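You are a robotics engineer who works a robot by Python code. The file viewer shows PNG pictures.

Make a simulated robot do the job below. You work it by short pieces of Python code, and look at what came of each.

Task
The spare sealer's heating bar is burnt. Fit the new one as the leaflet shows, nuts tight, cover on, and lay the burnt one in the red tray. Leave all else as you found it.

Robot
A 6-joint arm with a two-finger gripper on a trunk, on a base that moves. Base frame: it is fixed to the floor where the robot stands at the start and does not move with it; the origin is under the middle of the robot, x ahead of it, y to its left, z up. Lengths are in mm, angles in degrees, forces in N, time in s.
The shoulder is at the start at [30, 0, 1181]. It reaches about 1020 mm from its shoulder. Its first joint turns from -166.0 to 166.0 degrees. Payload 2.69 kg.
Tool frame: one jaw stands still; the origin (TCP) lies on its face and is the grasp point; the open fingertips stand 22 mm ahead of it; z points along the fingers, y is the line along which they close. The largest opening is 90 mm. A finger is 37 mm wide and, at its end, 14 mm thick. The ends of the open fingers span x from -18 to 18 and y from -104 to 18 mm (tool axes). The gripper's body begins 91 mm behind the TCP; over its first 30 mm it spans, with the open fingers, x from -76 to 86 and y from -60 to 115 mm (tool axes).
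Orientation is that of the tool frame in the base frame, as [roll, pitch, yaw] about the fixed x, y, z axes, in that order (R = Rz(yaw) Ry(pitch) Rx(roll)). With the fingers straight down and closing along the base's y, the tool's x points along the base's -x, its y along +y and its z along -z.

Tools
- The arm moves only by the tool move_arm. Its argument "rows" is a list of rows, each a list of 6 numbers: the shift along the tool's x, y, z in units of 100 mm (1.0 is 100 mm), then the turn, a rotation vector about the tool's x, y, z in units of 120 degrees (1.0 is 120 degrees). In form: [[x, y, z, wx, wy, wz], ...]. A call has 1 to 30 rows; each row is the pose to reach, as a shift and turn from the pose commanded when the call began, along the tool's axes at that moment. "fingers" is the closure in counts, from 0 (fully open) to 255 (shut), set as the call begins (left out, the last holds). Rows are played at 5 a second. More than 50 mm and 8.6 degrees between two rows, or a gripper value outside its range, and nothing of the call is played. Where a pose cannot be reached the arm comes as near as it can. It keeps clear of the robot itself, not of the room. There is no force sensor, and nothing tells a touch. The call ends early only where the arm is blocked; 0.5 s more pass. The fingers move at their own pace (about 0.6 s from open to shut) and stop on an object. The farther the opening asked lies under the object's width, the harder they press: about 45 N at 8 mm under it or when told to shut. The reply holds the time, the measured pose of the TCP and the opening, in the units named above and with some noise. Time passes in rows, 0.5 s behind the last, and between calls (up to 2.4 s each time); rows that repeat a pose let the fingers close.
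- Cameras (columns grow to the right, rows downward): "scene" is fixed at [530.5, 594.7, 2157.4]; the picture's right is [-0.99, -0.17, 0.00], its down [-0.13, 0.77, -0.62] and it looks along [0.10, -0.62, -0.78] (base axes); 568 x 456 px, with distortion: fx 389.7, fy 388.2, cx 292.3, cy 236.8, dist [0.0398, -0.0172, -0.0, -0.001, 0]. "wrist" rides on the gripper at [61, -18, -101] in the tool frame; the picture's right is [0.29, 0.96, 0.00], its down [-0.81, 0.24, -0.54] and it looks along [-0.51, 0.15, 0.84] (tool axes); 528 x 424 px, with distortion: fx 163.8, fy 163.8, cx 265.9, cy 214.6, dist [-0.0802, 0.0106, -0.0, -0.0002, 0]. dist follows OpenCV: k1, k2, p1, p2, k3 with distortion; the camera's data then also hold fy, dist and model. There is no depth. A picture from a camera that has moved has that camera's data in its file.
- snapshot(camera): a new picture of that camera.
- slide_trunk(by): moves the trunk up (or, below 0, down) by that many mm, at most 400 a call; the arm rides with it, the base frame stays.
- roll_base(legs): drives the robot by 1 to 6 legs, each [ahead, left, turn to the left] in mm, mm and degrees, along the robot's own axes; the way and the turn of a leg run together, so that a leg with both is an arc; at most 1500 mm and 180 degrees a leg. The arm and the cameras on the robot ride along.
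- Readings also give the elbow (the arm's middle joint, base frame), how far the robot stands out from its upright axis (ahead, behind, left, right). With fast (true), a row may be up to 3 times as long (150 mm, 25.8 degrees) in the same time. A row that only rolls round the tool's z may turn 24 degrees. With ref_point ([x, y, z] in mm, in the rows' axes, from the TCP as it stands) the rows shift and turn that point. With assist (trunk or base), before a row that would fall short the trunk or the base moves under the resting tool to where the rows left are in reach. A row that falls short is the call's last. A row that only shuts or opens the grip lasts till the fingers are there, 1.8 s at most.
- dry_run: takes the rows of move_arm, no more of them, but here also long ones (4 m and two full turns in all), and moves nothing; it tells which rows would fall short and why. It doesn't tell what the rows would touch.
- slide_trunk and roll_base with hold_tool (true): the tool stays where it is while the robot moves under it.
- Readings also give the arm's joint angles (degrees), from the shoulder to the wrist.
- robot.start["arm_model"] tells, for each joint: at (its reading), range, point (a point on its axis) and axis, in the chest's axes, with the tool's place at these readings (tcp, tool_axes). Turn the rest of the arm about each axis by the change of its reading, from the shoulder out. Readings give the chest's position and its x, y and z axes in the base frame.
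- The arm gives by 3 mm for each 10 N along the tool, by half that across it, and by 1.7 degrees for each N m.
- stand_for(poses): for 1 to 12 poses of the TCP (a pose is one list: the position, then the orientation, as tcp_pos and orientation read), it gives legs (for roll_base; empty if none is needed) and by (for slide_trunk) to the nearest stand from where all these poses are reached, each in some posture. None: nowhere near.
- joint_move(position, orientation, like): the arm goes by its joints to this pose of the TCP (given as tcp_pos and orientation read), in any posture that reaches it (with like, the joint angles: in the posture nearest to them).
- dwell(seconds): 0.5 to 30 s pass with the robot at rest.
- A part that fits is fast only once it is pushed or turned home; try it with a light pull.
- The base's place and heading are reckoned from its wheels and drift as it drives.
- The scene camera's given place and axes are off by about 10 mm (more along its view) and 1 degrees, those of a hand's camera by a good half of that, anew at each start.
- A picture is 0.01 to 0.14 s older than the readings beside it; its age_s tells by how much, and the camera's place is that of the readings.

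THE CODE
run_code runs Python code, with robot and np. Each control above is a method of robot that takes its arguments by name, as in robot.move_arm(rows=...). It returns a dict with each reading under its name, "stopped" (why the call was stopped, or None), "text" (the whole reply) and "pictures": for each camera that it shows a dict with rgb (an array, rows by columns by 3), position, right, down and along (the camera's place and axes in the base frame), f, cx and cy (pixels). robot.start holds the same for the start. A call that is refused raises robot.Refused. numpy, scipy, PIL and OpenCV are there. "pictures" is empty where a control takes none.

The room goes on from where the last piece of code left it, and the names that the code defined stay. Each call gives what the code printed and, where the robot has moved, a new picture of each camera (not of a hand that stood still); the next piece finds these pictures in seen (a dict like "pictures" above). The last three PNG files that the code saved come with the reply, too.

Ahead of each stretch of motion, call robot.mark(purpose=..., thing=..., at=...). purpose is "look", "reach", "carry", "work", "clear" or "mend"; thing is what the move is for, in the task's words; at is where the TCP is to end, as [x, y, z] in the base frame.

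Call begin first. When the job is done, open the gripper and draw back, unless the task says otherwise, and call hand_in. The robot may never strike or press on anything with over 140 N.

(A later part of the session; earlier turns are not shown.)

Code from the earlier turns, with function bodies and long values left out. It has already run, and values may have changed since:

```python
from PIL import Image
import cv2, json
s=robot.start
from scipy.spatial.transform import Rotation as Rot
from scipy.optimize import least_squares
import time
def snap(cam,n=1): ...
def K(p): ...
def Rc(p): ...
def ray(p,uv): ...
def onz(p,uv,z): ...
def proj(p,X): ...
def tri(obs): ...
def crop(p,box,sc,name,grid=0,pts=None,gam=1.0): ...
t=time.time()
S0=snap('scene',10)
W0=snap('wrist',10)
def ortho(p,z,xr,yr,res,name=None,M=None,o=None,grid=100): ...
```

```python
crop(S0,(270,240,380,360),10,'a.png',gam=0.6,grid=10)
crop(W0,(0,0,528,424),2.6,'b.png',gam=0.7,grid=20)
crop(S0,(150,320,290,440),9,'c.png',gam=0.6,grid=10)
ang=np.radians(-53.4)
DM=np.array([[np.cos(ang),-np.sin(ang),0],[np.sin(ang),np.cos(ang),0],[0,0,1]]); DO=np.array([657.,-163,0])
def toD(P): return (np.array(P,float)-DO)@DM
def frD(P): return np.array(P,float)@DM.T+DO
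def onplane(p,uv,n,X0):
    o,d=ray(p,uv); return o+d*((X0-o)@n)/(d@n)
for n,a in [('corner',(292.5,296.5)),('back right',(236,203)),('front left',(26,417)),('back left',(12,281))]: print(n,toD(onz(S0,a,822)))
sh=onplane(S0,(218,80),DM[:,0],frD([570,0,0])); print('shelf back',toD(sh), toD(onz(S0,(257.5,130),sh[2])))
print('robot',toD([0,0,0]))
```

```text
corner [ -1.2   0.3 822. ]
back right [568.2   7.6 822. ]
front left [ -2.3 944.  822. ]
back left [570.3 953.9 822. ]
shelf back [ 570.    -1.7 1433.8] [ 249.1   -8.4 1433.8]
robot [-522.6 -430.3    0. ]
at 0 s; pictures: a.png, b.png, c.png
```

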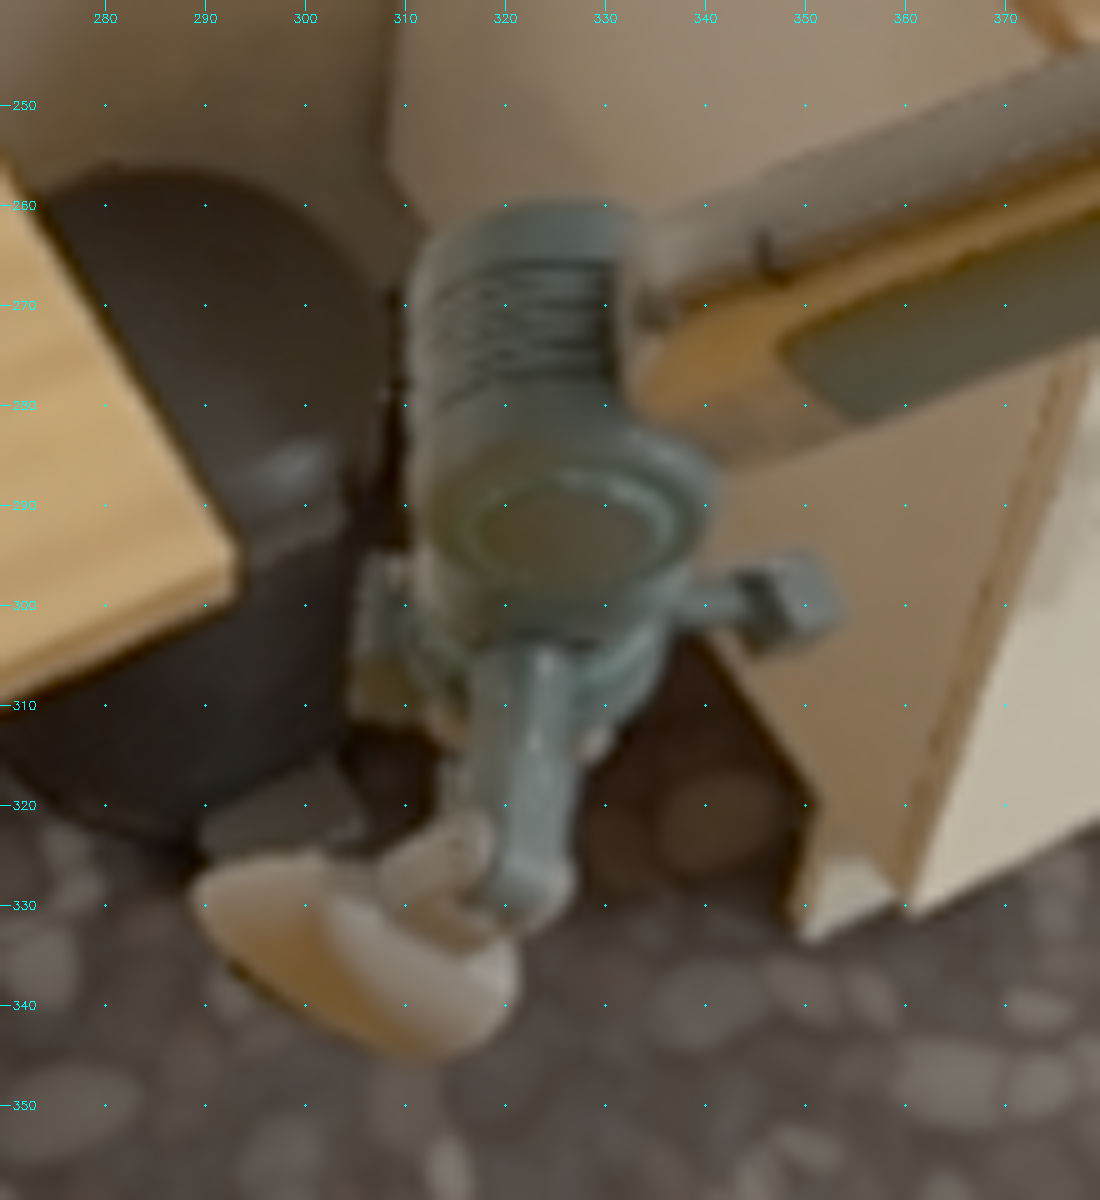

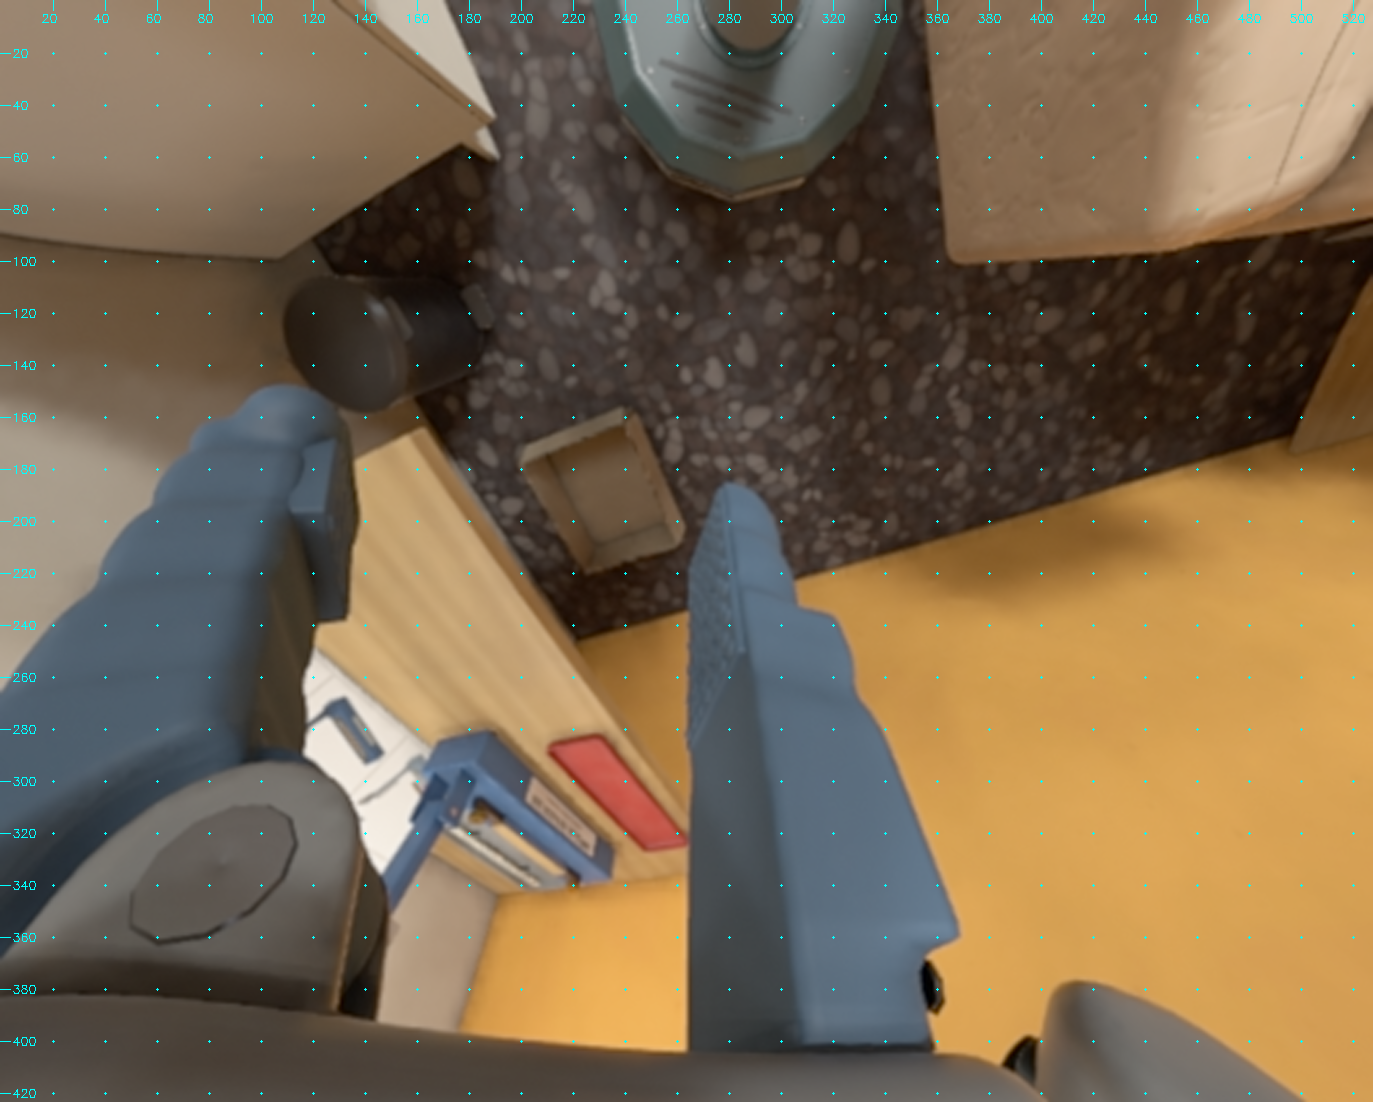

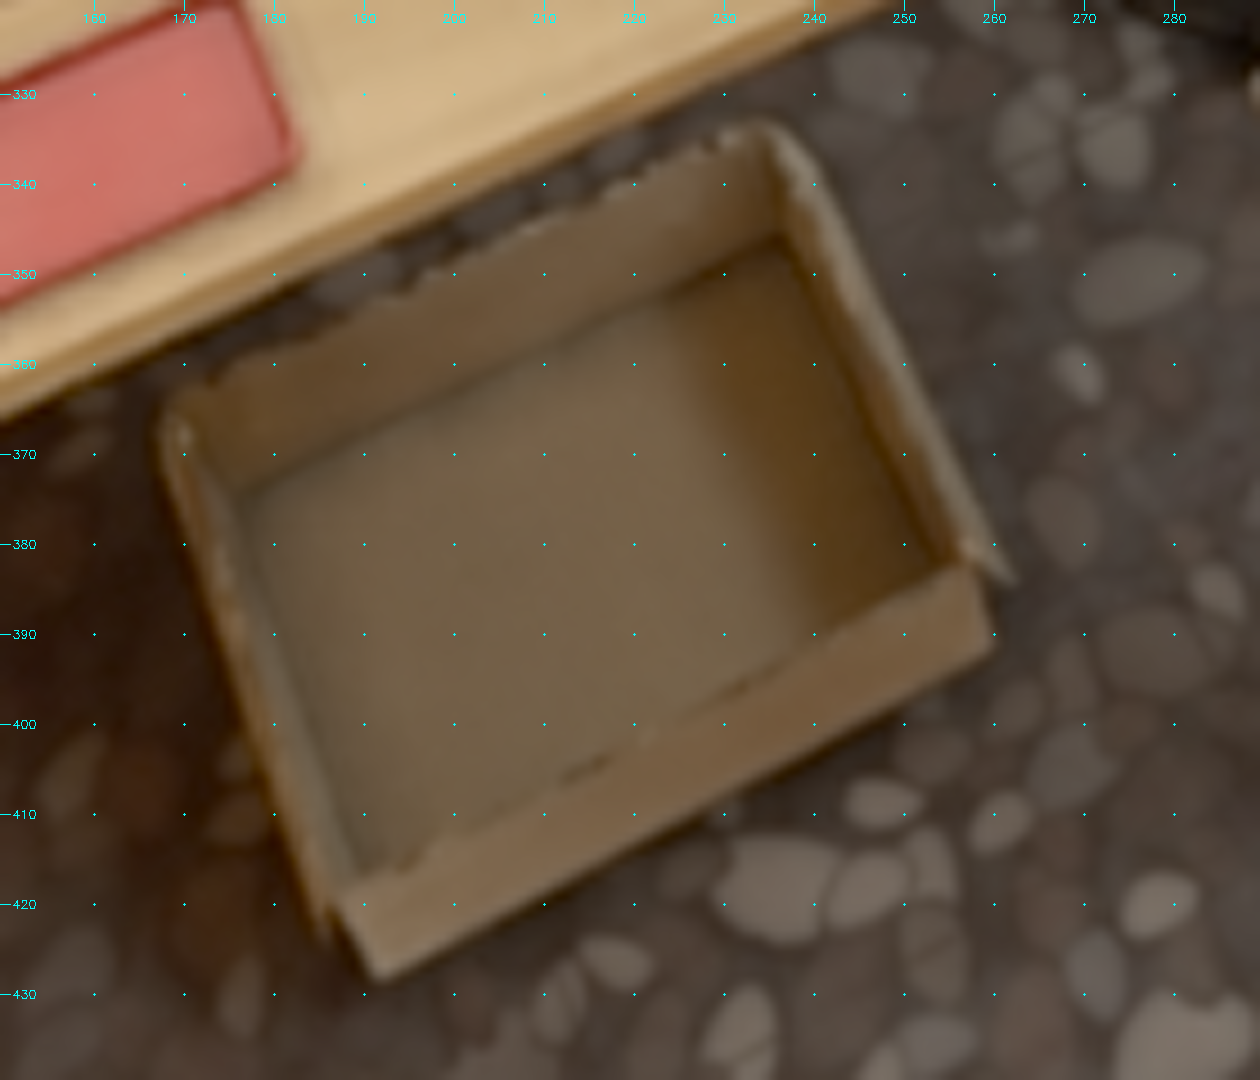

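```python
def Rof(o): return Rot.from_euler('xyz',o,degrees=True).as_matrix()
T0=np.array(s['tcp_pos']);R0=Rof(s['orientation'])
for n,uv in [('tip',(289,329)),('bottom',(311,345)),('right',(321,338)),('strut end',(323,329)),('cam',(348,299)),('camfar',(354,300)),('box',(305,305))]:
    print(n,[ (onz(S0,uv,1107+h)-T0)@R0 for h in (80,100,130,160,200)])
for uv in [(414,377),(402,400),(450,392),(495,420),(282,185),(110,147),(265,290),(265,220),(284,195),(288,250),(130,168),(124,197),(133,238),(137,198)]:
    o,d=ray(W0,uv); o=(o-T0)@R0; d=d@R0
    print(uv,'y=0:',o+d*(0-o[1])/d[1],' z=22',o+d*(22-o[2])/d[2],' z=-91',o+d*(-91-o[2])/d[2])
print('box')
for a,b in [((235,333),(200,176.5)),((167.5,366),(225,220)),((192,428),(263,203)),((259.5,391),(243,157)),((236,346),(211,175)),((176.5,374),(229,209))]:
    X,e=tri([(S0,a),(W0,b)]);print(toD(X),e)
print('sealer')
for n,uv,z in [('nutR',(155.6,288),905),('nutL',(78,319),905),('topRn',(182.5,292),878),('topLn',(67,340),878),('topLf',(63,319),878),('botLn',(73.5,346.5),822),('botRn',(186.5,299.5),822),('holeL',(38,302.2),845),('holeR',(112,273.5),845),('red',(175.5,317.5),830),('red',(183.5,338),830),('red',(72,362),830),('red',(78.5,386),830),('grey',(24,299),830),('grey',(28,327),830),('grey',(130,287),830),('grey',(121,262),830),('leaf',(247,246.5),822),('leaf',(180,275),822)]:
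    print(n,toD(onz(S0,uv,z)))
for n,uv in [('handle top',(170,193)),('lever top',(164,203)),('pad top',(159,226)),('pad bot',(163,261)),('pin',(172,280))]:
    print(n,toD(onplane(S0,uv,DM[:,0],frD([235,0,0]))))
```

```text
tip [array([-97.3,  82. , -80.3]), array([ -95.5,   91.3, -100.3]), array([ -92.8,  105.2, -130.3]), array([ -90.2,  119.1, -160.3]), array([ -86.6,  137.7, -200.3])]
bottom [array([-33.2, 116.6, -80.2]), array([ -32.7,  125.2, -100.2]), array([ -32.1,  138. , -130.2]), array([ -31.4,  150.9, -160.2]), array([ -30.5,  168. , -200.2])]
right [array([ -9.8,  93.1, -80.1]), array([  -9.9,  102.2, -100.1]), array([  -9.9,  115.8, -130.1]), array([ -10. ,  129.4, -160.1]), array([ -10. ,  147.5, -200.1])]
strut end [array([ -7.6,  66.9, -80.1]), array([  -7.7,   76.5, -100.1]), array([  -7.8,   90.9, -130.1]), array([  -7.9,  105.3, -160.1]), array([  -8.1,  124.5, -200.1])]
cam [array([ 51.3, -35.4, -80. ]), array([  50. ,  -23.7, -100. ]), array([  48.1,   -6.2, -130. ]), array([  46.2,   11.4, -160. ]), array([  43.6,   34.8, -200. ])]
camfar [array([ 68.2, -35.1, -80. ]), array([  66.6,  -23.4, -100. ]), array([  64.1,   -5.8, -130. ]), array([  61.7,   11.7, -160. ]), array([  58.4,   35.1, -200. ])]
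box [array([-65.5,   3.6, -80.2]), array([ -64.4,   14.5, -100.2]), array([ -62.7,   30.8, -130.2]), array([ -61.1,   47.2, -160.2]), array([ -58.8,   69. , -200.2])]
(414, 377) y=0: [ 47.1   0.  -97.7]  z=22 [-537.6  735.5   22. ]  z=-91 [ 14.4  41.1 -91. ]
(402, 400) y=0: [ 44.8   0.  -98.8]  z=22 [-1075.7  1207.5    22. ]  z=-91 [-27.3  77.7 -91. ]
(450, 392) y=0: [ 49.2   0.  -98.9]  z=22 [-821.1 1296.6   22. ]  z=-91 [ -7.6  84.6 -91. ]
(495, 420) y=0: [  50.6    0.  -100. ]  z=22 [-2350.6  4061.3    22. ]  z=-91 [-126.1  298.9  -91. ]
(282, 185) y=0: [ 32.1   0.  -21. ]  z=22 [16.6  9.3 22. ]  z=-91 [ 57.4 -15.1 -91. ]
(110, 147) y=0: [  68.9    0.  -120.1]  z=22 [  10.  -124.8   22. ]  z=-91 [ 56.8 -25.5 -91. ]
(265, 290) y=0: [  2.1   0.  -61.7]  z=22 [-124.2   37.    22. ]  z=-91 [ 46.4 -13.  -91. ]
(265, 220) y=0: [ 1.   0.  -9.5]  z=22 [-19.7   6.   22. ]  z=-91 [ 54.5 -15.4 -91. ]
(284, 195) y=0: [ 32.    0.  -32.6]  z=22 [ 8.8 13.8 22. ]  z=-91 [ 56.7 -14.8 -91. ]
(288, 250) y=0: [ 27.5   0.  -63.3]  z=22 [-48.8  39.4  22. ]  z=-91 [ 52.3 -12.8 -91. ]
(130, 168) y=0: [  72.5    0.  -123. ]  z=22 [  -3.1 -110.7   22. ]  z=-91 [ 55.8 -24.4 -91. ]
(124, 197) y=0: [  76.4    0.  -121. ]  z=22 [ -32.4 -119.9   22. ]  z=-91 [ 53.6 -25.2 -91. ]
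(133, 238) y=0: [  84.9    0.  -121.2]  z=22 [ -81.4 -118.8   22. ]  z=-91 [ 49.8 -25.1 -91. ]
(137, 198) y=0: [  78.     0.  -123.7]  z=22 [ -30.  -107.9   22. ]  z=-91 [ 53.7 -24.2 -91. ]
box
[379.5 194.7 -68.9] [7.8, 7.8]
[330.8 601.2  21.8] [2.6, 2.6]
[-28.1 579.1 -16.9] [10.0, 10.0]
[   2.4  190.7 -109.2] [17.8, 17.8]
[296.8 218.7 -76. ] [13.4, 13.4]
[ 324.5  585.3 -132.2] [11.1, 11.1]
sealer
nutR [220.2 456.  905. ]
nutL [218.8 725.9 905. ]
topRn [176.4 373.7 878. ]
topLn [172.7 778.6 878. ]
topLf [262.5 780.5 878. ]
botLn [174.  780.5 822. ]
botRn [174.5 371.  822. ]
holeL [402.6 864.4 845. ]
holeR [408.6 596.2 845. ]
red [114.3 430.  830. ]
red [ 22.2 427.8 830. ]
red [112.7 790.2 830. ]
red [ 18.  782.5 830. ]
grey [453.9 915.3 830. ]
grey [321.9 911.4 830. ]
grey [324.5 549.6 830. ]
grey [462.1 555.3 830. ]
leaf [306.6  62.4 822. ]
leaf [295.7 360.1 822. ]
handle top [ 235.   295.7 1315. ]
lever top [ 235.   322.2 1283.8]
pad top [ 235.   361.5 1195.3]
pad bot [ 235.   394.4 1020.3]
pin [235.  393.  893.6]
at 0 s; pictures: none, as the robot has not moved
```

```python
def rect(p,O,U,V,w,h,res):
    U=np.array(U,float);V=np.array(V,float)
    M=np.stack([DM@U,DM@V,DM@np.cross(U,V)],1)
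    return ortho(p,0,(0,w),(0,h),res,M=M,o=frD(O),grid=0)
a=rect(S0,[174,800,800],[0,-1,0],[0,0,1],440,100,0.3); b=rect(W0,[174,800,800],[0,-1,0],[0,0,1],440,100,0.3)
Image.fromarray(np.vstack([a,b])).save('a.png')
for z in (0,60,120):
    print(z,[toD(onz(S0,uv,z))[:2] for uv in [(192,428),(259.5,391),(167.5,366),(235,333)]],[toD(onz(W0,uv,z))[:2] for uv in [(263,203),(243,157),(225,220),(200,176.5)]])
print('sofa',[toD(onz(W0,(366,100),z)) for z in (0,100,300)], 'wall',[toD(onz(W0,uv,0)) for uv in [(222,246),(310,222),(400,196),(495,168)]])
print('wall scene',[toD(onz(S0,uv,0)) for uv in [(101,391),(114,455)]])
def RD(psi):
    c,s_=np.cos(np.radians(psi)),np.sin(np.radians(psi))
    y=np.array([c,s_,0]);z=np.array([0,0,-1.]);return np.stack([np.cross(y,z),y,z],1)
def pose(P,psi): return list(frD(P))+list(Rot.from_matrix(DM@RD(psi)).as_euler('xyz',degrees=True))
print(robot.stand_for(poses=[pose([415,730,865],0),pose([220,456,920],60),pose([220,726,920],0),pose([70,600,850],0)]))
```

```text
0 [array([-23.1, 580.1]), array([-14.3, 204.8]), array([344.1, 603.6]), array([355. , 198.4])] [array([-41.4, 566.7]), array([-36.9, 164.8]), array([339.1, 612.5]), array([335.4, 182.5])]
60 [array([-41.5, 573.7]), array([-32.9, 208.8]), array([315.5, 596.6]), array([326.1, 202.6])] [array([-53.6, 536.7]), array([-49.3, 154.8]), array([308. , 580.3]), array([304.5, 171.6])]
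120 [array([-59.9, 567.3]), array([-51.5, 212.8]), array([286.9, 589.5]), array([297.2, 206.9])] [array([-65.8, 506.8]), array([-61.7, 144.8]), array([276.9, 548. ]), array([273.6, 160.7])]
sofa [array([-916. ,   88.1,    0. ]), array([-863.9,   77.7,  100. ]), array([-759.6,   57.1,  300. ])] wall [array([516. , 884.5,   0. ]), array([-373.4,  892.5,    0. ]), array([-1171.8,   895.2,     0. ]), array([-1990.7,   899.2,     0. ])]
wall scene [array([374.5, 951.8,   0. ]), array([ 35.6, 949.4,   0. ])]
{'stopped': None, 'text': 'legs: None\nby: None', 'legs': None, 'by': None, 'pictures': {}}
at 0 s; pictures: scene, wrist, a.png
```

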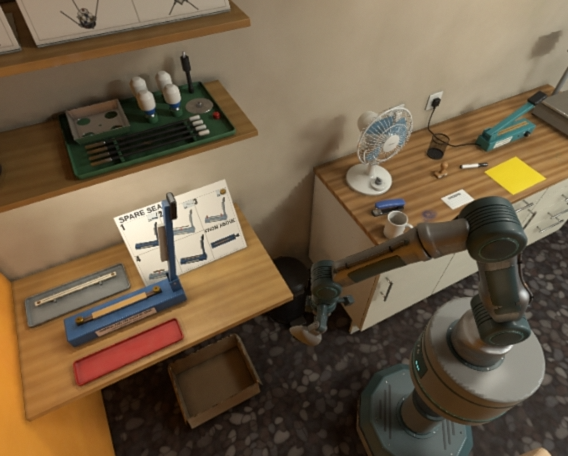

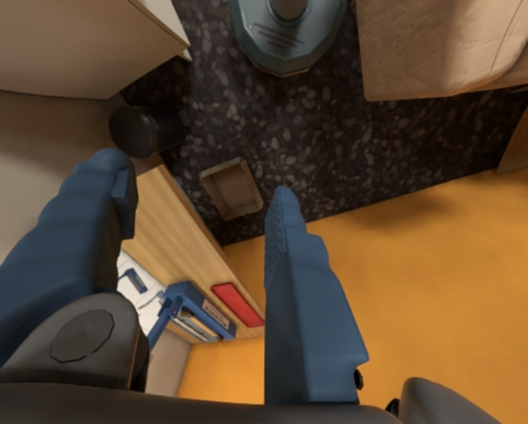

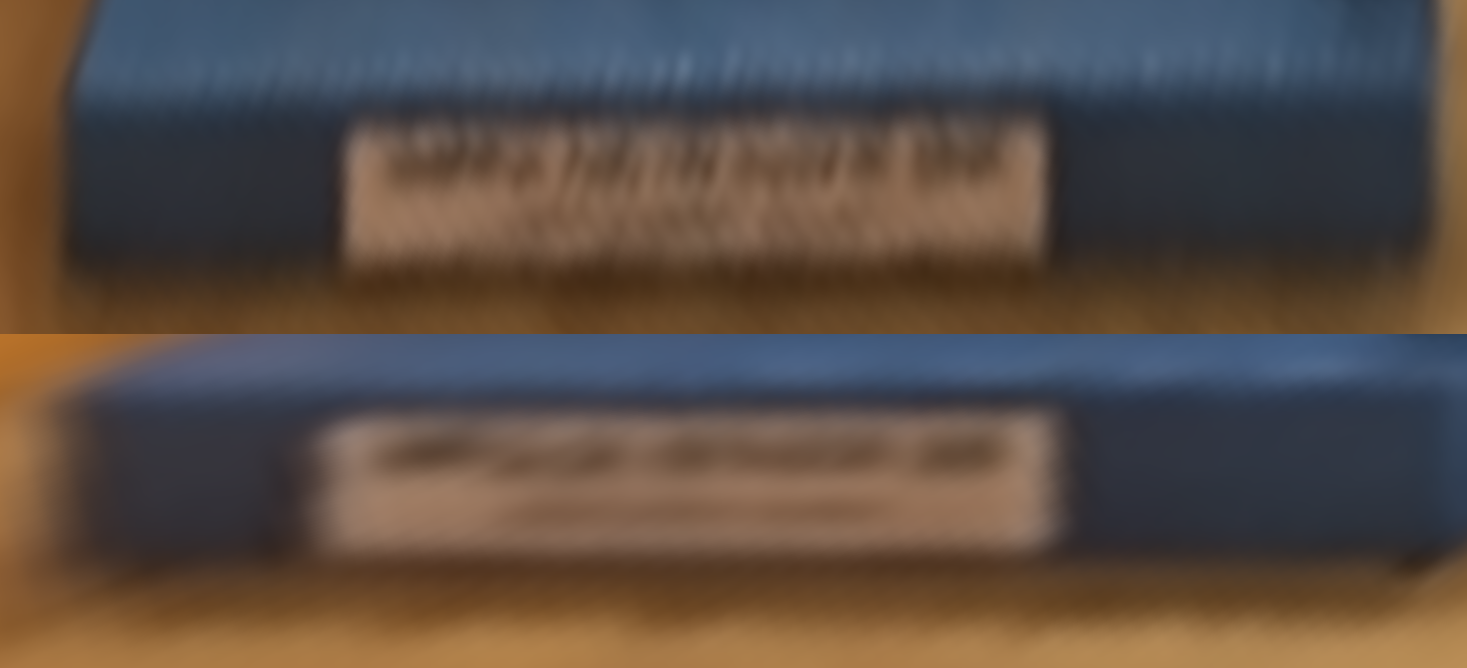

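```python
am=s['arm_model']
def fk(q):
    R=np.eye(3);t=np.zeros(3);pts=[]
    for i in range(7):
        a=np.array(am['axis'][i]);p=np.array(am['point'][i]); pts.append(R@p+t)
        if np.linalg.norm(a)<.5: continue
        Ri=Rot.from_rotvec(a/np.linalg.norm(a)*np.radians(q[i]-am['at'][i])).as_matrix()
        t=R@(p-Ri@p)+t; R=R@Ri
    return R@np.array(am['tcp'])+t, R@np.array(am['tool_axes']).T, pts
def ik(P,Rm,q0):
    idx=[0,1,3,4,5,6]
    def f(x):
        q=np.zeros(7);q[idx]=x;p,R,_=fk(q)
        return np.r_[p-P,200*Rot.from_matrix(R@Rm.T).as_rotvec()]
    lo=np.array(am['range'])[idx,0];hi=np.array(am['range'])[idx,1]
    r=least_squares(f,np.clip(np.array(q0)[idx],lo+1,hi-1),bounds=(lo,hi));q=np.zeros(7);q[idx]=r.x
    return q,np.linalg.norm(r.fun)
for st in ([-355,590,1181],[-355,590,1100]):
  for P,psi in [([415,730,865],0),([415,730,950],0),([220,456,920],60),([220,726,920],0),([70,600,850],0),([230,590,1000],0)]:
    q,e=ik(np.array(P)-st,RD(psi),[0,40,0,80,0,60,90-psi]);print(P,q,round(e,1),fk(q)[2][3]+st)
for ps in ([pose([415,730,865],0)],[pose([220,456,920],60)],[pose([220,726,920],0)],[pose([70,600,850],0)],[pose([220,456,920],60),pose([220,726,920],0),pose([70,600,850],0)],[pose([395,730,865],180)],[pose([395,650,865],90)]):
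    print(robot.stand_for(poses=[[float(x) for x in p] for p in ps])['text'])
```

```text
[415, 730, 865] [-10.7  77.    0.   39.8   0.   63.3 100.7] 0.0 [  68.8  664.6 1235.6]
[415, 730, 950] [-10.7  69.4   0.   42.2   0.   68.5 100.7] 0.0 [  58.4  662.6 1288.1]
[220, 456, 920] [13.7 45.2  0.  99.5 -0.1 35.4 16.4] 0.0 [ -22.1  514.7 1440.2]
[220, 726, 920] [-14.   45.3   0.   99.4   0.   35.5 103.9] 0.0 [ -22.2  665.8 1439.9]
[70, 600, 850] [ -1.5  42.9   0.  128.8  -0.1   8.4  91.5] 0.0 [ -23.8  597.4 1452.6]
[230, 590, 1000] [ -0.   36.7   0.  100.3  -0.   43.2  90. ] 0.0 [ -54.9  589.7 1484.1]
[415, 730, 865] [-10.7  69.7   0.   42.2   0.   68.2 100.7] 0.0 [  59.   662.7 1205.1]
[415, 730, 950] [-10.7  64.7   0.   39.3   0.   76.2 100.7] 0.0 [  48.5  660.7 1239.1]
[220, 456, 920] [13.7 37.2  0.  99.  -0.1 43.9 16.4] 0.0 [ -59.9  523.9 1400.4]
[220, 726, 920] [-14.   37.3   0.   98.9   0.   44.  103.9] 0.0 [ -59.8  656.4 1400.1]
[70, 600, 850] [ -1.5  30.7   0.  130.6  -0.   18.8  91.5] 0.0 [ -87.8  595.8 1429.8]
[230, 590, 1000] [-0.  30.   0.  97.4 -0.  52.8 90. ] 0.0 [ -92.1  589.7 1432.9]
legs: None
by: None
legs: [[525.0, 150.0, 0.0]]
by: 0.0
legs: [[825.0, 450.0, 0.0]]
by: 0.0
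legs: [[525.0, 150.0, 0.0]]
by: 0.0
legs: [[825.0, 450.0, 0.0]]
by: 0.0
legs: [[900.0, 450.0, 0.0]]
by: 0.0
legs: [[900.0, 450.0, 0.0]]
by: 0.0
at 0 s; pictures: scene, wrist
```

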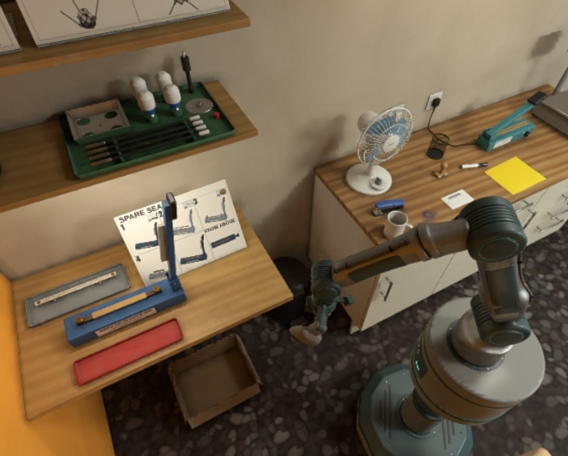

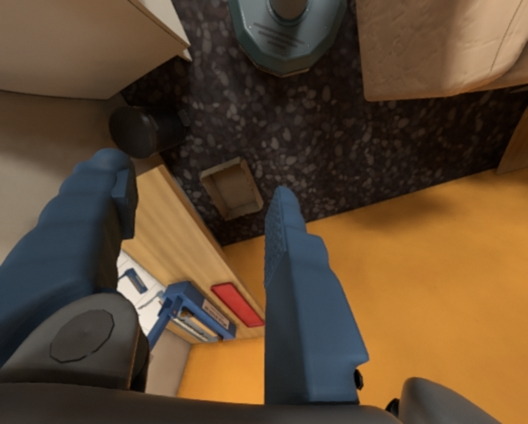

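```python
def gm(p,g): q=dict(p);q['rgb']=255*(p['rgb']/255)**g;return q
a=ortho(gm(S0,.55),0,(-900,700),(-900,1100),2,M=DM,o=DO,grid=100)
b=ortho(gm(W0,.55),0,(-900,700),(-900,1100),2,M=DM,o=DO,grid=100)
Image.fromarray(np.hstack([a,b])).save('a.png')
a=cv2.cvtColor(ortho(gm(S0,.55),0,(-900,700),(-900,1100),2,M=DM,o=DO,grid=0),7).astype(np.float32);b=cv2.cvtColor(ortho(gm(W0,.55),0,(-900,700),(-900,1100),2,M=DM,o=DO,grid=0),7).astype(np.float32)
for X,Y in [(-200,0),(-150,-100),(-200,200),(-200,400),(-150,600),(-100,750),(-300,100),(0,0),(100,50),(100,730)]:
    u=(X+900)//2;v=(1100-Y)//2;t=a[v-40:v+40,u-40:u+40];sr=b[v-90:v+90,u-90:u+90]
    m=cv2.matchTemplate(sr,t,cv2.TM_CCOEFF_NORMED);_,mx,_,l=cv2.minMaxLoc(m);print(X,Y,round(mx,2),(l[0]-50)*2,-(l[1]-50)*2)
```

```text
-200 0 0.98 -20 -46
-150 -100 0.99 -20 -48
-200 200 0.99 -16 -46
-200 400 0.42 -100 -20
-150 600 0.55 100 -66
-100 750 -0.03 94 -100
-300 100 0.78 -20 -46
0 0 0.99 -18 -50
100 50 0.99 -20 -52
100 730 0.66 74 38
at 0 s; pictures: a.png
```

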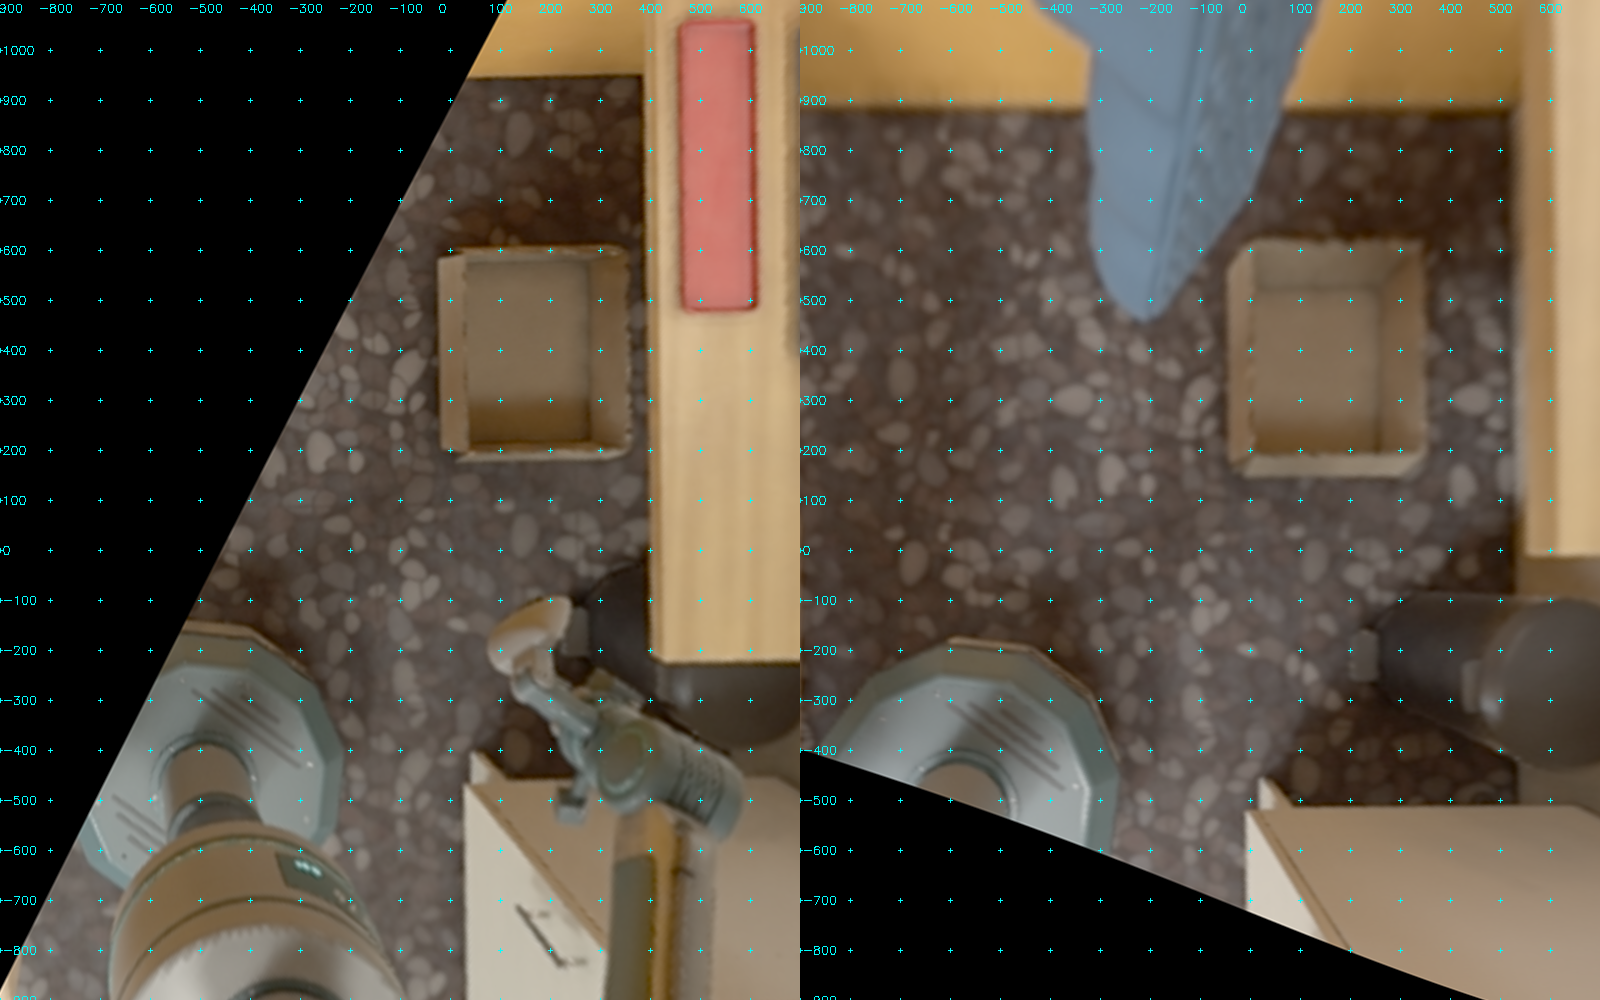

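```python
def rz(a): a=np.radians(a);return np.array([[np.cos(a),-np.sin(a)],[np.sin(a),np.cos(a)]])
p0=toD([-1.2,-4,0])[:2];h0=53.1
p1=np.array([-450,60.]);p2=np.array([-362,570.])
l1=rz(-h0)@(p1-p0)
th=np.radians(-h0);V=np.array([[np.sin(th),-(1-np.cos(th))],[1-np.cos(th),np.sin(th)]])/th
l2=np.linalg.solve(V,rz(-h0)@(p2-p1))
print(l1,l2)
robot.mark(purpose='reach',thing="spare sealer's cover",at=[float(x) for x in frD([155,632,1107])])
r=robot.roll_base(legs=[[float(l1[0]),float(l1[1]),0],[float(l2[0]),float(l2[1]),-h0]])
print(r['text']); b=r['robot x, y, heading']; print(toD([b[0],b[1],0]),b[2]+53.4,toD(r['tcp_pos']))
```

```text
[436.8 240.3] [317.9 432.2]
time_s: 5.7
tcp_pos: [1255.3, 100.0, 1107.5]
orientation: [-180.0, -0.1, 127.5]
opening: 90.1
joint angles: [-7.3, 19.2, 0.0, 109.7, 0.0, 51.1, 7.4]
elbow: [1028.2, 324.6, 1552.7]
trunk travel left (down, up): [-250.0, 290.0]
robot x, y, heading: [893.0, 466.2, -52.4]
stands out: [604.0, 270.0, 270.0, 270.0]
chest position: [893.9, 469.1, 1180.9]
chest axes: [[0.6086, -0.7935, -0.0022], [0.7935, 0.6086, 0.0001], [0.0013, -0.0018, 1.0]]
[-364.4  564.6    0. ] 1.0 [ 145.6  637.1 1107.5]
at 6 s; pictures: scene, wrist
```

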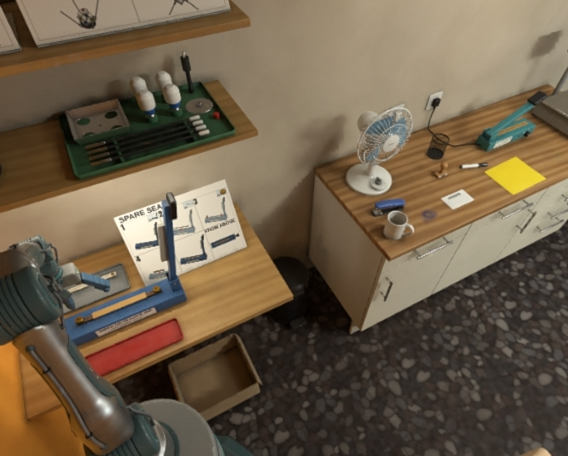

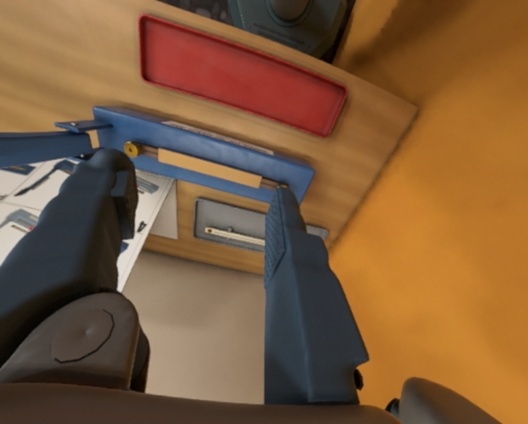

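```python
W1=snap('wrist',12);S1=snap('scene',8)
print({k:v for k,v in W1.items() if k!='rgb'})
r1=r
crop(W1,(40,80,350,290),5,'a.png',grid=10,gam=.8)
crop(S1,(10,225,200,395),7,'b.png',grid=10,gam=.8)
ortho(W1,822,(-50,600),(0,1000),0.8,'c.png',M=DM,o=DO,grid=50)
x=[robot.snapshot(camera='wrist')['pictures']['wrist'] for i in range(4)]
for p in x: print(p['position'],np.round(p['right'],4).tolist(),np.round(p['along'],4).tolist())
```

```text
{'position': array([1204.2,  137.9, 1208.2]), 'right': array([0.6, 0.8, 0. ]), 'down': array([ 0.7, -0.5,  0.5]), 'along': array([ 0.4, -0.3, -0.8]), 'f': 163.8, 'cx': 265.9, 'cy': 214.6, 'fy': 163.8, 'dist': array([-0.1,  0. , -0. , -0. ,  0. ]), 'model': 'radial', 'age_s': 0.043, 'reading': {'stopped': None, 'taken': ''}}
[1204.2  137.9 1208.2] [0.5856, 0.8105, 0.0004] [0.4333, -0.3127, -0.8452]
[1204.2  137.9 1208.2] [0.5856, 0.8105, 0.0004] [0.4333, -0.3127, -0.8452]
[1204.2  137.9 1208.2] [0.5856, 0.8105, 0.0004] [0.4333, -0.3127, -0.8452]
[1204.2  137.9 1208.2] [0.5856, 0.8105, 0.0004] [0.4333, -0.3127, -0.8452]
at 6 s; pictures: a.png, b.png, c.png
```

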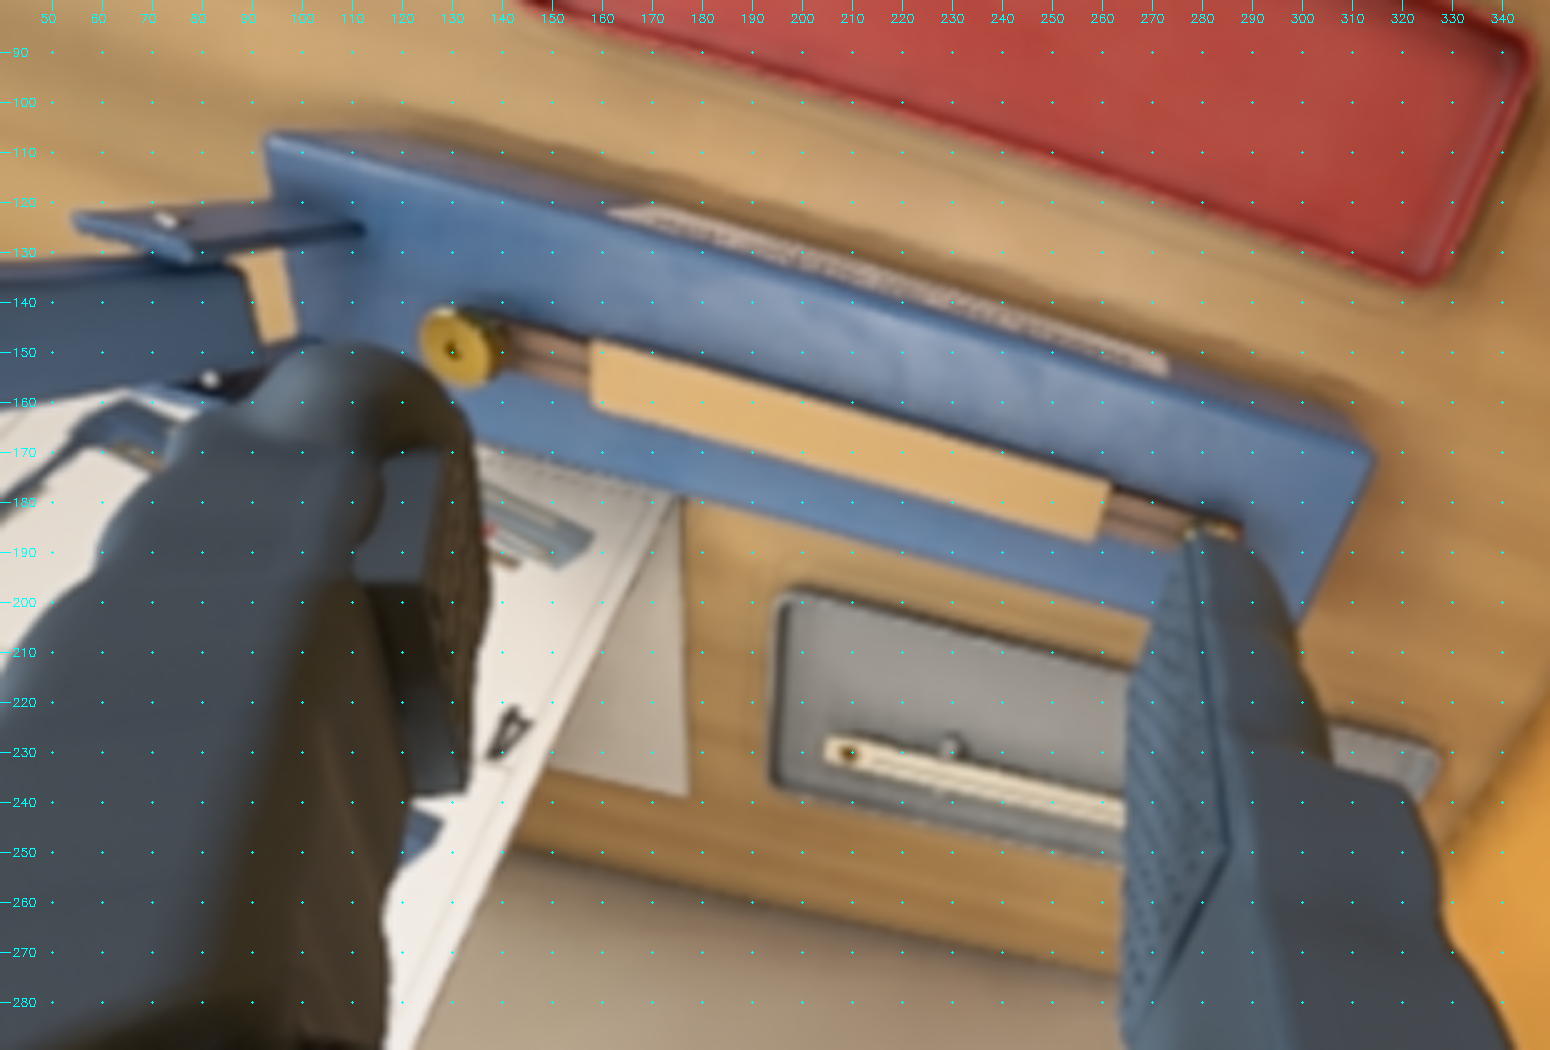

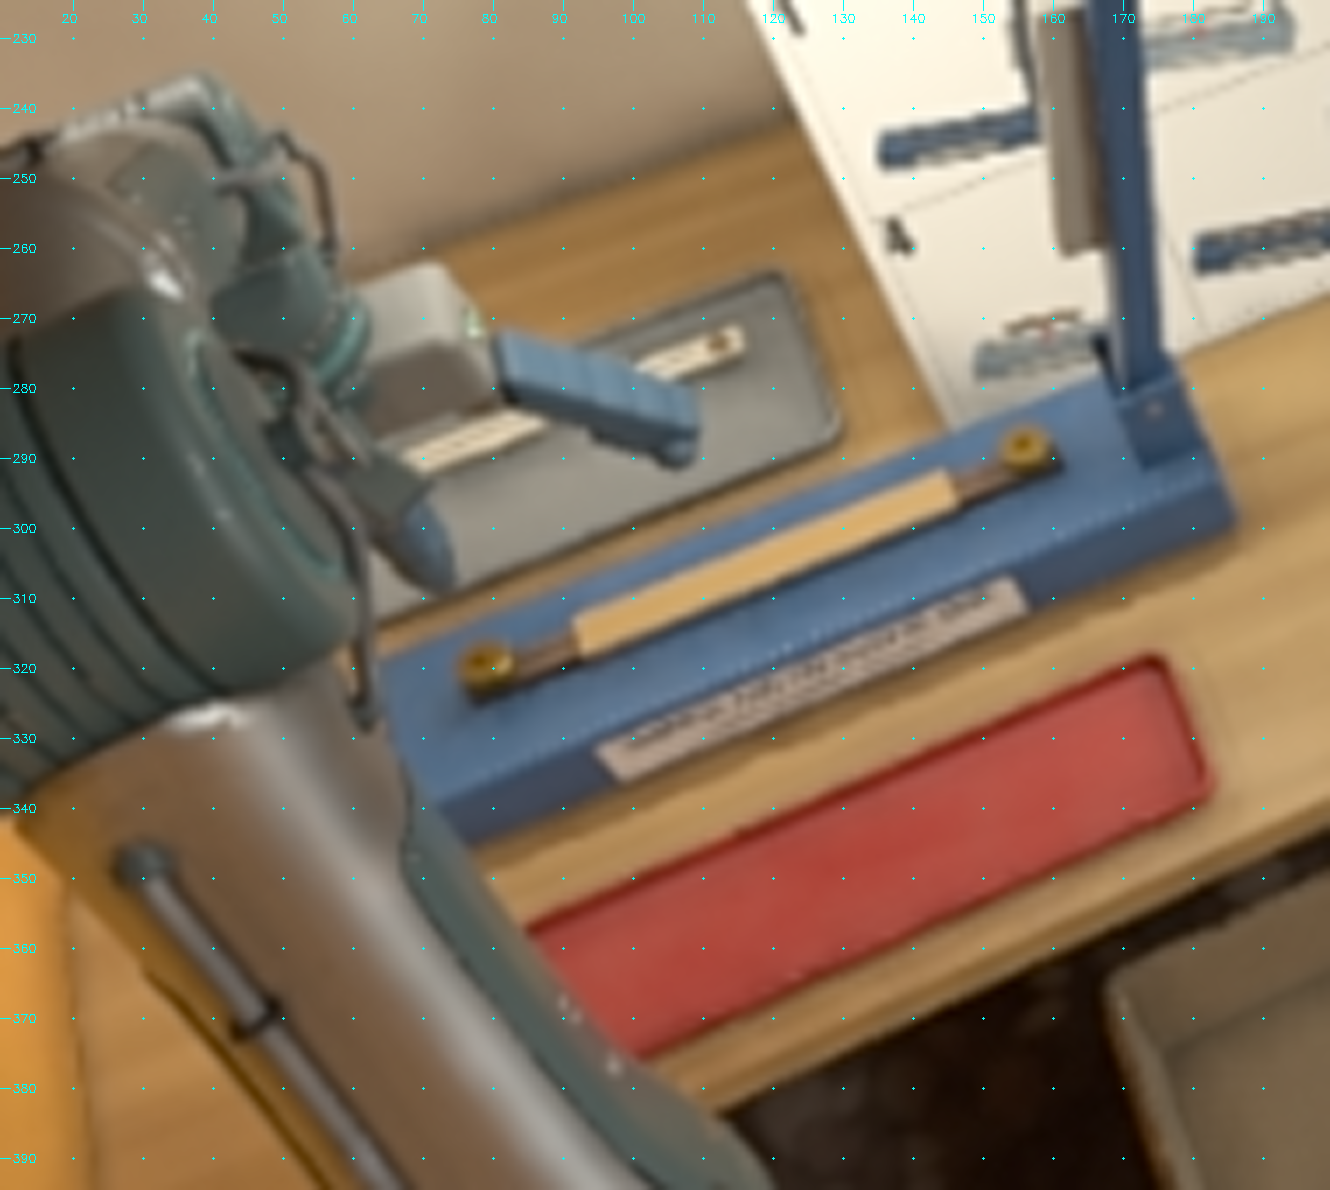

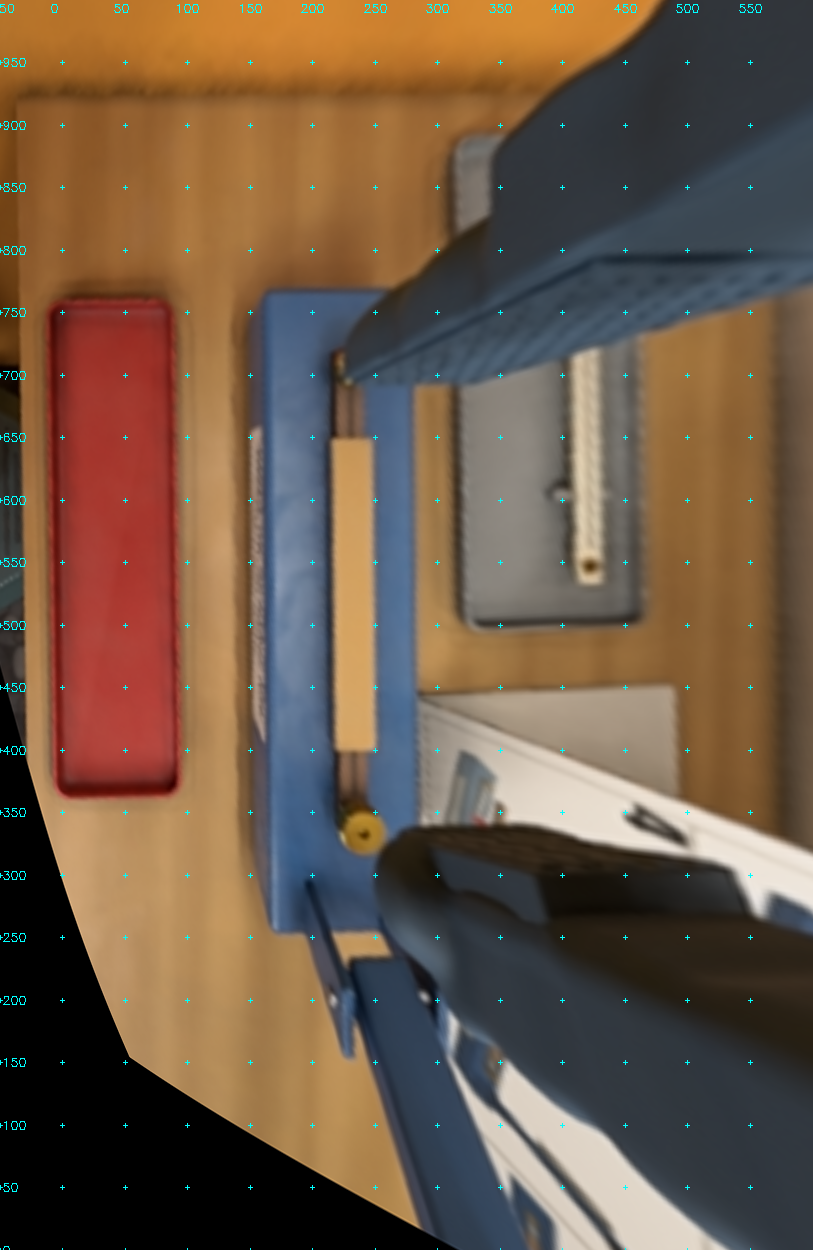

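```python
from scipy.spatial.transform import Slerp
class St: pass
G=St(); G.P=toD(r1['tcp_pos']); G.R=DM.T@Rof(r1['orientation']); G.last=r1; G.log=[]
def meas(r=None):
    r=r or G.last
    return toD(r['tcp_pos']),DM.T@Rof(r['orientation'])
def psi_of(R): return np.degrees(np.arctan2(R[1,1],R[0,1]))
def rows_of(poses):
    return [[float(x) for x in np.r_[G.R.T@(np.array(P)-G.P)/100,np.degrees(Rot.from_matrix(G.R.T@R).as_rotvec())/120]] for P,R in poses]
def seg(P0,R0,P1,R1,v=35,w=8,n=None,ease=False):
    P0=np.array(P0,float);P1=np.array(P1,float)
    rv=Rot.from_matrix(R0.T@R1).as_rotvec()
    n=n or max(1,int(np.ceil(max(np.linalg.norm(P1-P0)/v,np.degrees(np.linalg.norm(rv))/w))))
    return [(P0+(P1-P0)*t,R0@Rot.from_rotvec(rv*t).as_matrix()) for t in np.arange(1,n+1)/n]
def path(*wps):
    out=[];P,R=G.P,G.R
    for w in wps:
        R1=RD(w[1]) if np.isscalar(w[1]) else w[1]
        out+=seg(P,R,w[0],R1,v=w[2] if len(w)>2 else 35);P,R=np.array(w[0],float),R1
    return out
def report(r):
    P,R=meas(r); e=np.degrees(Rot.from_matrix(R@G.R.T).as_rotvec())
    print('t',r['time_s'],'P',P,'psi %.1f'%psi_of(R),'dP',P-G.P,'dR',np.round(e,2).tolist(),'open',r['opening'],'q',r['joint angles'],'stop',r['stopped'])
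def play(poses,fingers=None,**kw):
    assert len(poses)<=30,len(poses)
    a=dict(rows=rows_of(poses),**kw)
    if fingers is not None: a['fingers']=int(fingers)
    r=robot.move_arm(**a); G.P,G.R=np.array(poses[-1][0],float),poses[-1][1]; G.last=r; G.log.append((G.P,G.R,r['tcp_pos'],r['orientation'],r['opening'])); report(r)
    if r['stopped']: print(r['text'])
    return r
def mark(purpose,thing,P): robot.mark(purpose=purpose,thing=thing,at=[round(float(x),1) for x in frD(P)])
def wsnap(n=8):
    p=snap('wrist',n); p['T'],p['TR']=meas(); p['open']=G.last['opening']; return p
W1['T'],W1['TR']=meas(r1);W1['open']=90
mark('reach',"spare sealer's cover",[180,550,935])
r=play(path(([165,580,1040],135)),fingers=128)
print(r['text'])
W2=wsnap(); crop(W2,(0,0,528,424),3,'a.png',grid=20,gam=.8)
```

```text
t 8.0 P [ 165.   579.2 1041. ] psi 135.0 dP [-0.  -0.8  1. ] dR [-0.21, -0.21, -0.0] open 44.8 q [-0.6, 26.3, 0.0, 110.7, -0.3, 42.7, -43.3] stop None
time_s: 8.0
tcp_pos: [1220.4, 49.9, 1041.0]
orientation: [-179.7, 0.0, 171.6]
opening: 44.8
joint angles: [-0.6, 26.3, 0.0, 110.7, -0.3, 42.7, -43.3]
elbow: [1044.7, 281.3, 1526.9]
joints allow a turn about the tool's z of: [210.0, -130.0]
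trunk travel left (down, up): [-250.0, 290.0]
robot x, y, heading: [892.7, 466.2, -52.4]
stands out: [592.0, 270.0, 270.0, 270.0]
chest position: [894.2, 468.6, 1180.9]
chest axes: [[0.6088, -0.7933, -0.0028], [0.7933, 0.6088, 0.0], [0.0017, -0.0022, 1.0]]
at 8 s; pictures: scene, wrist, a.png
```

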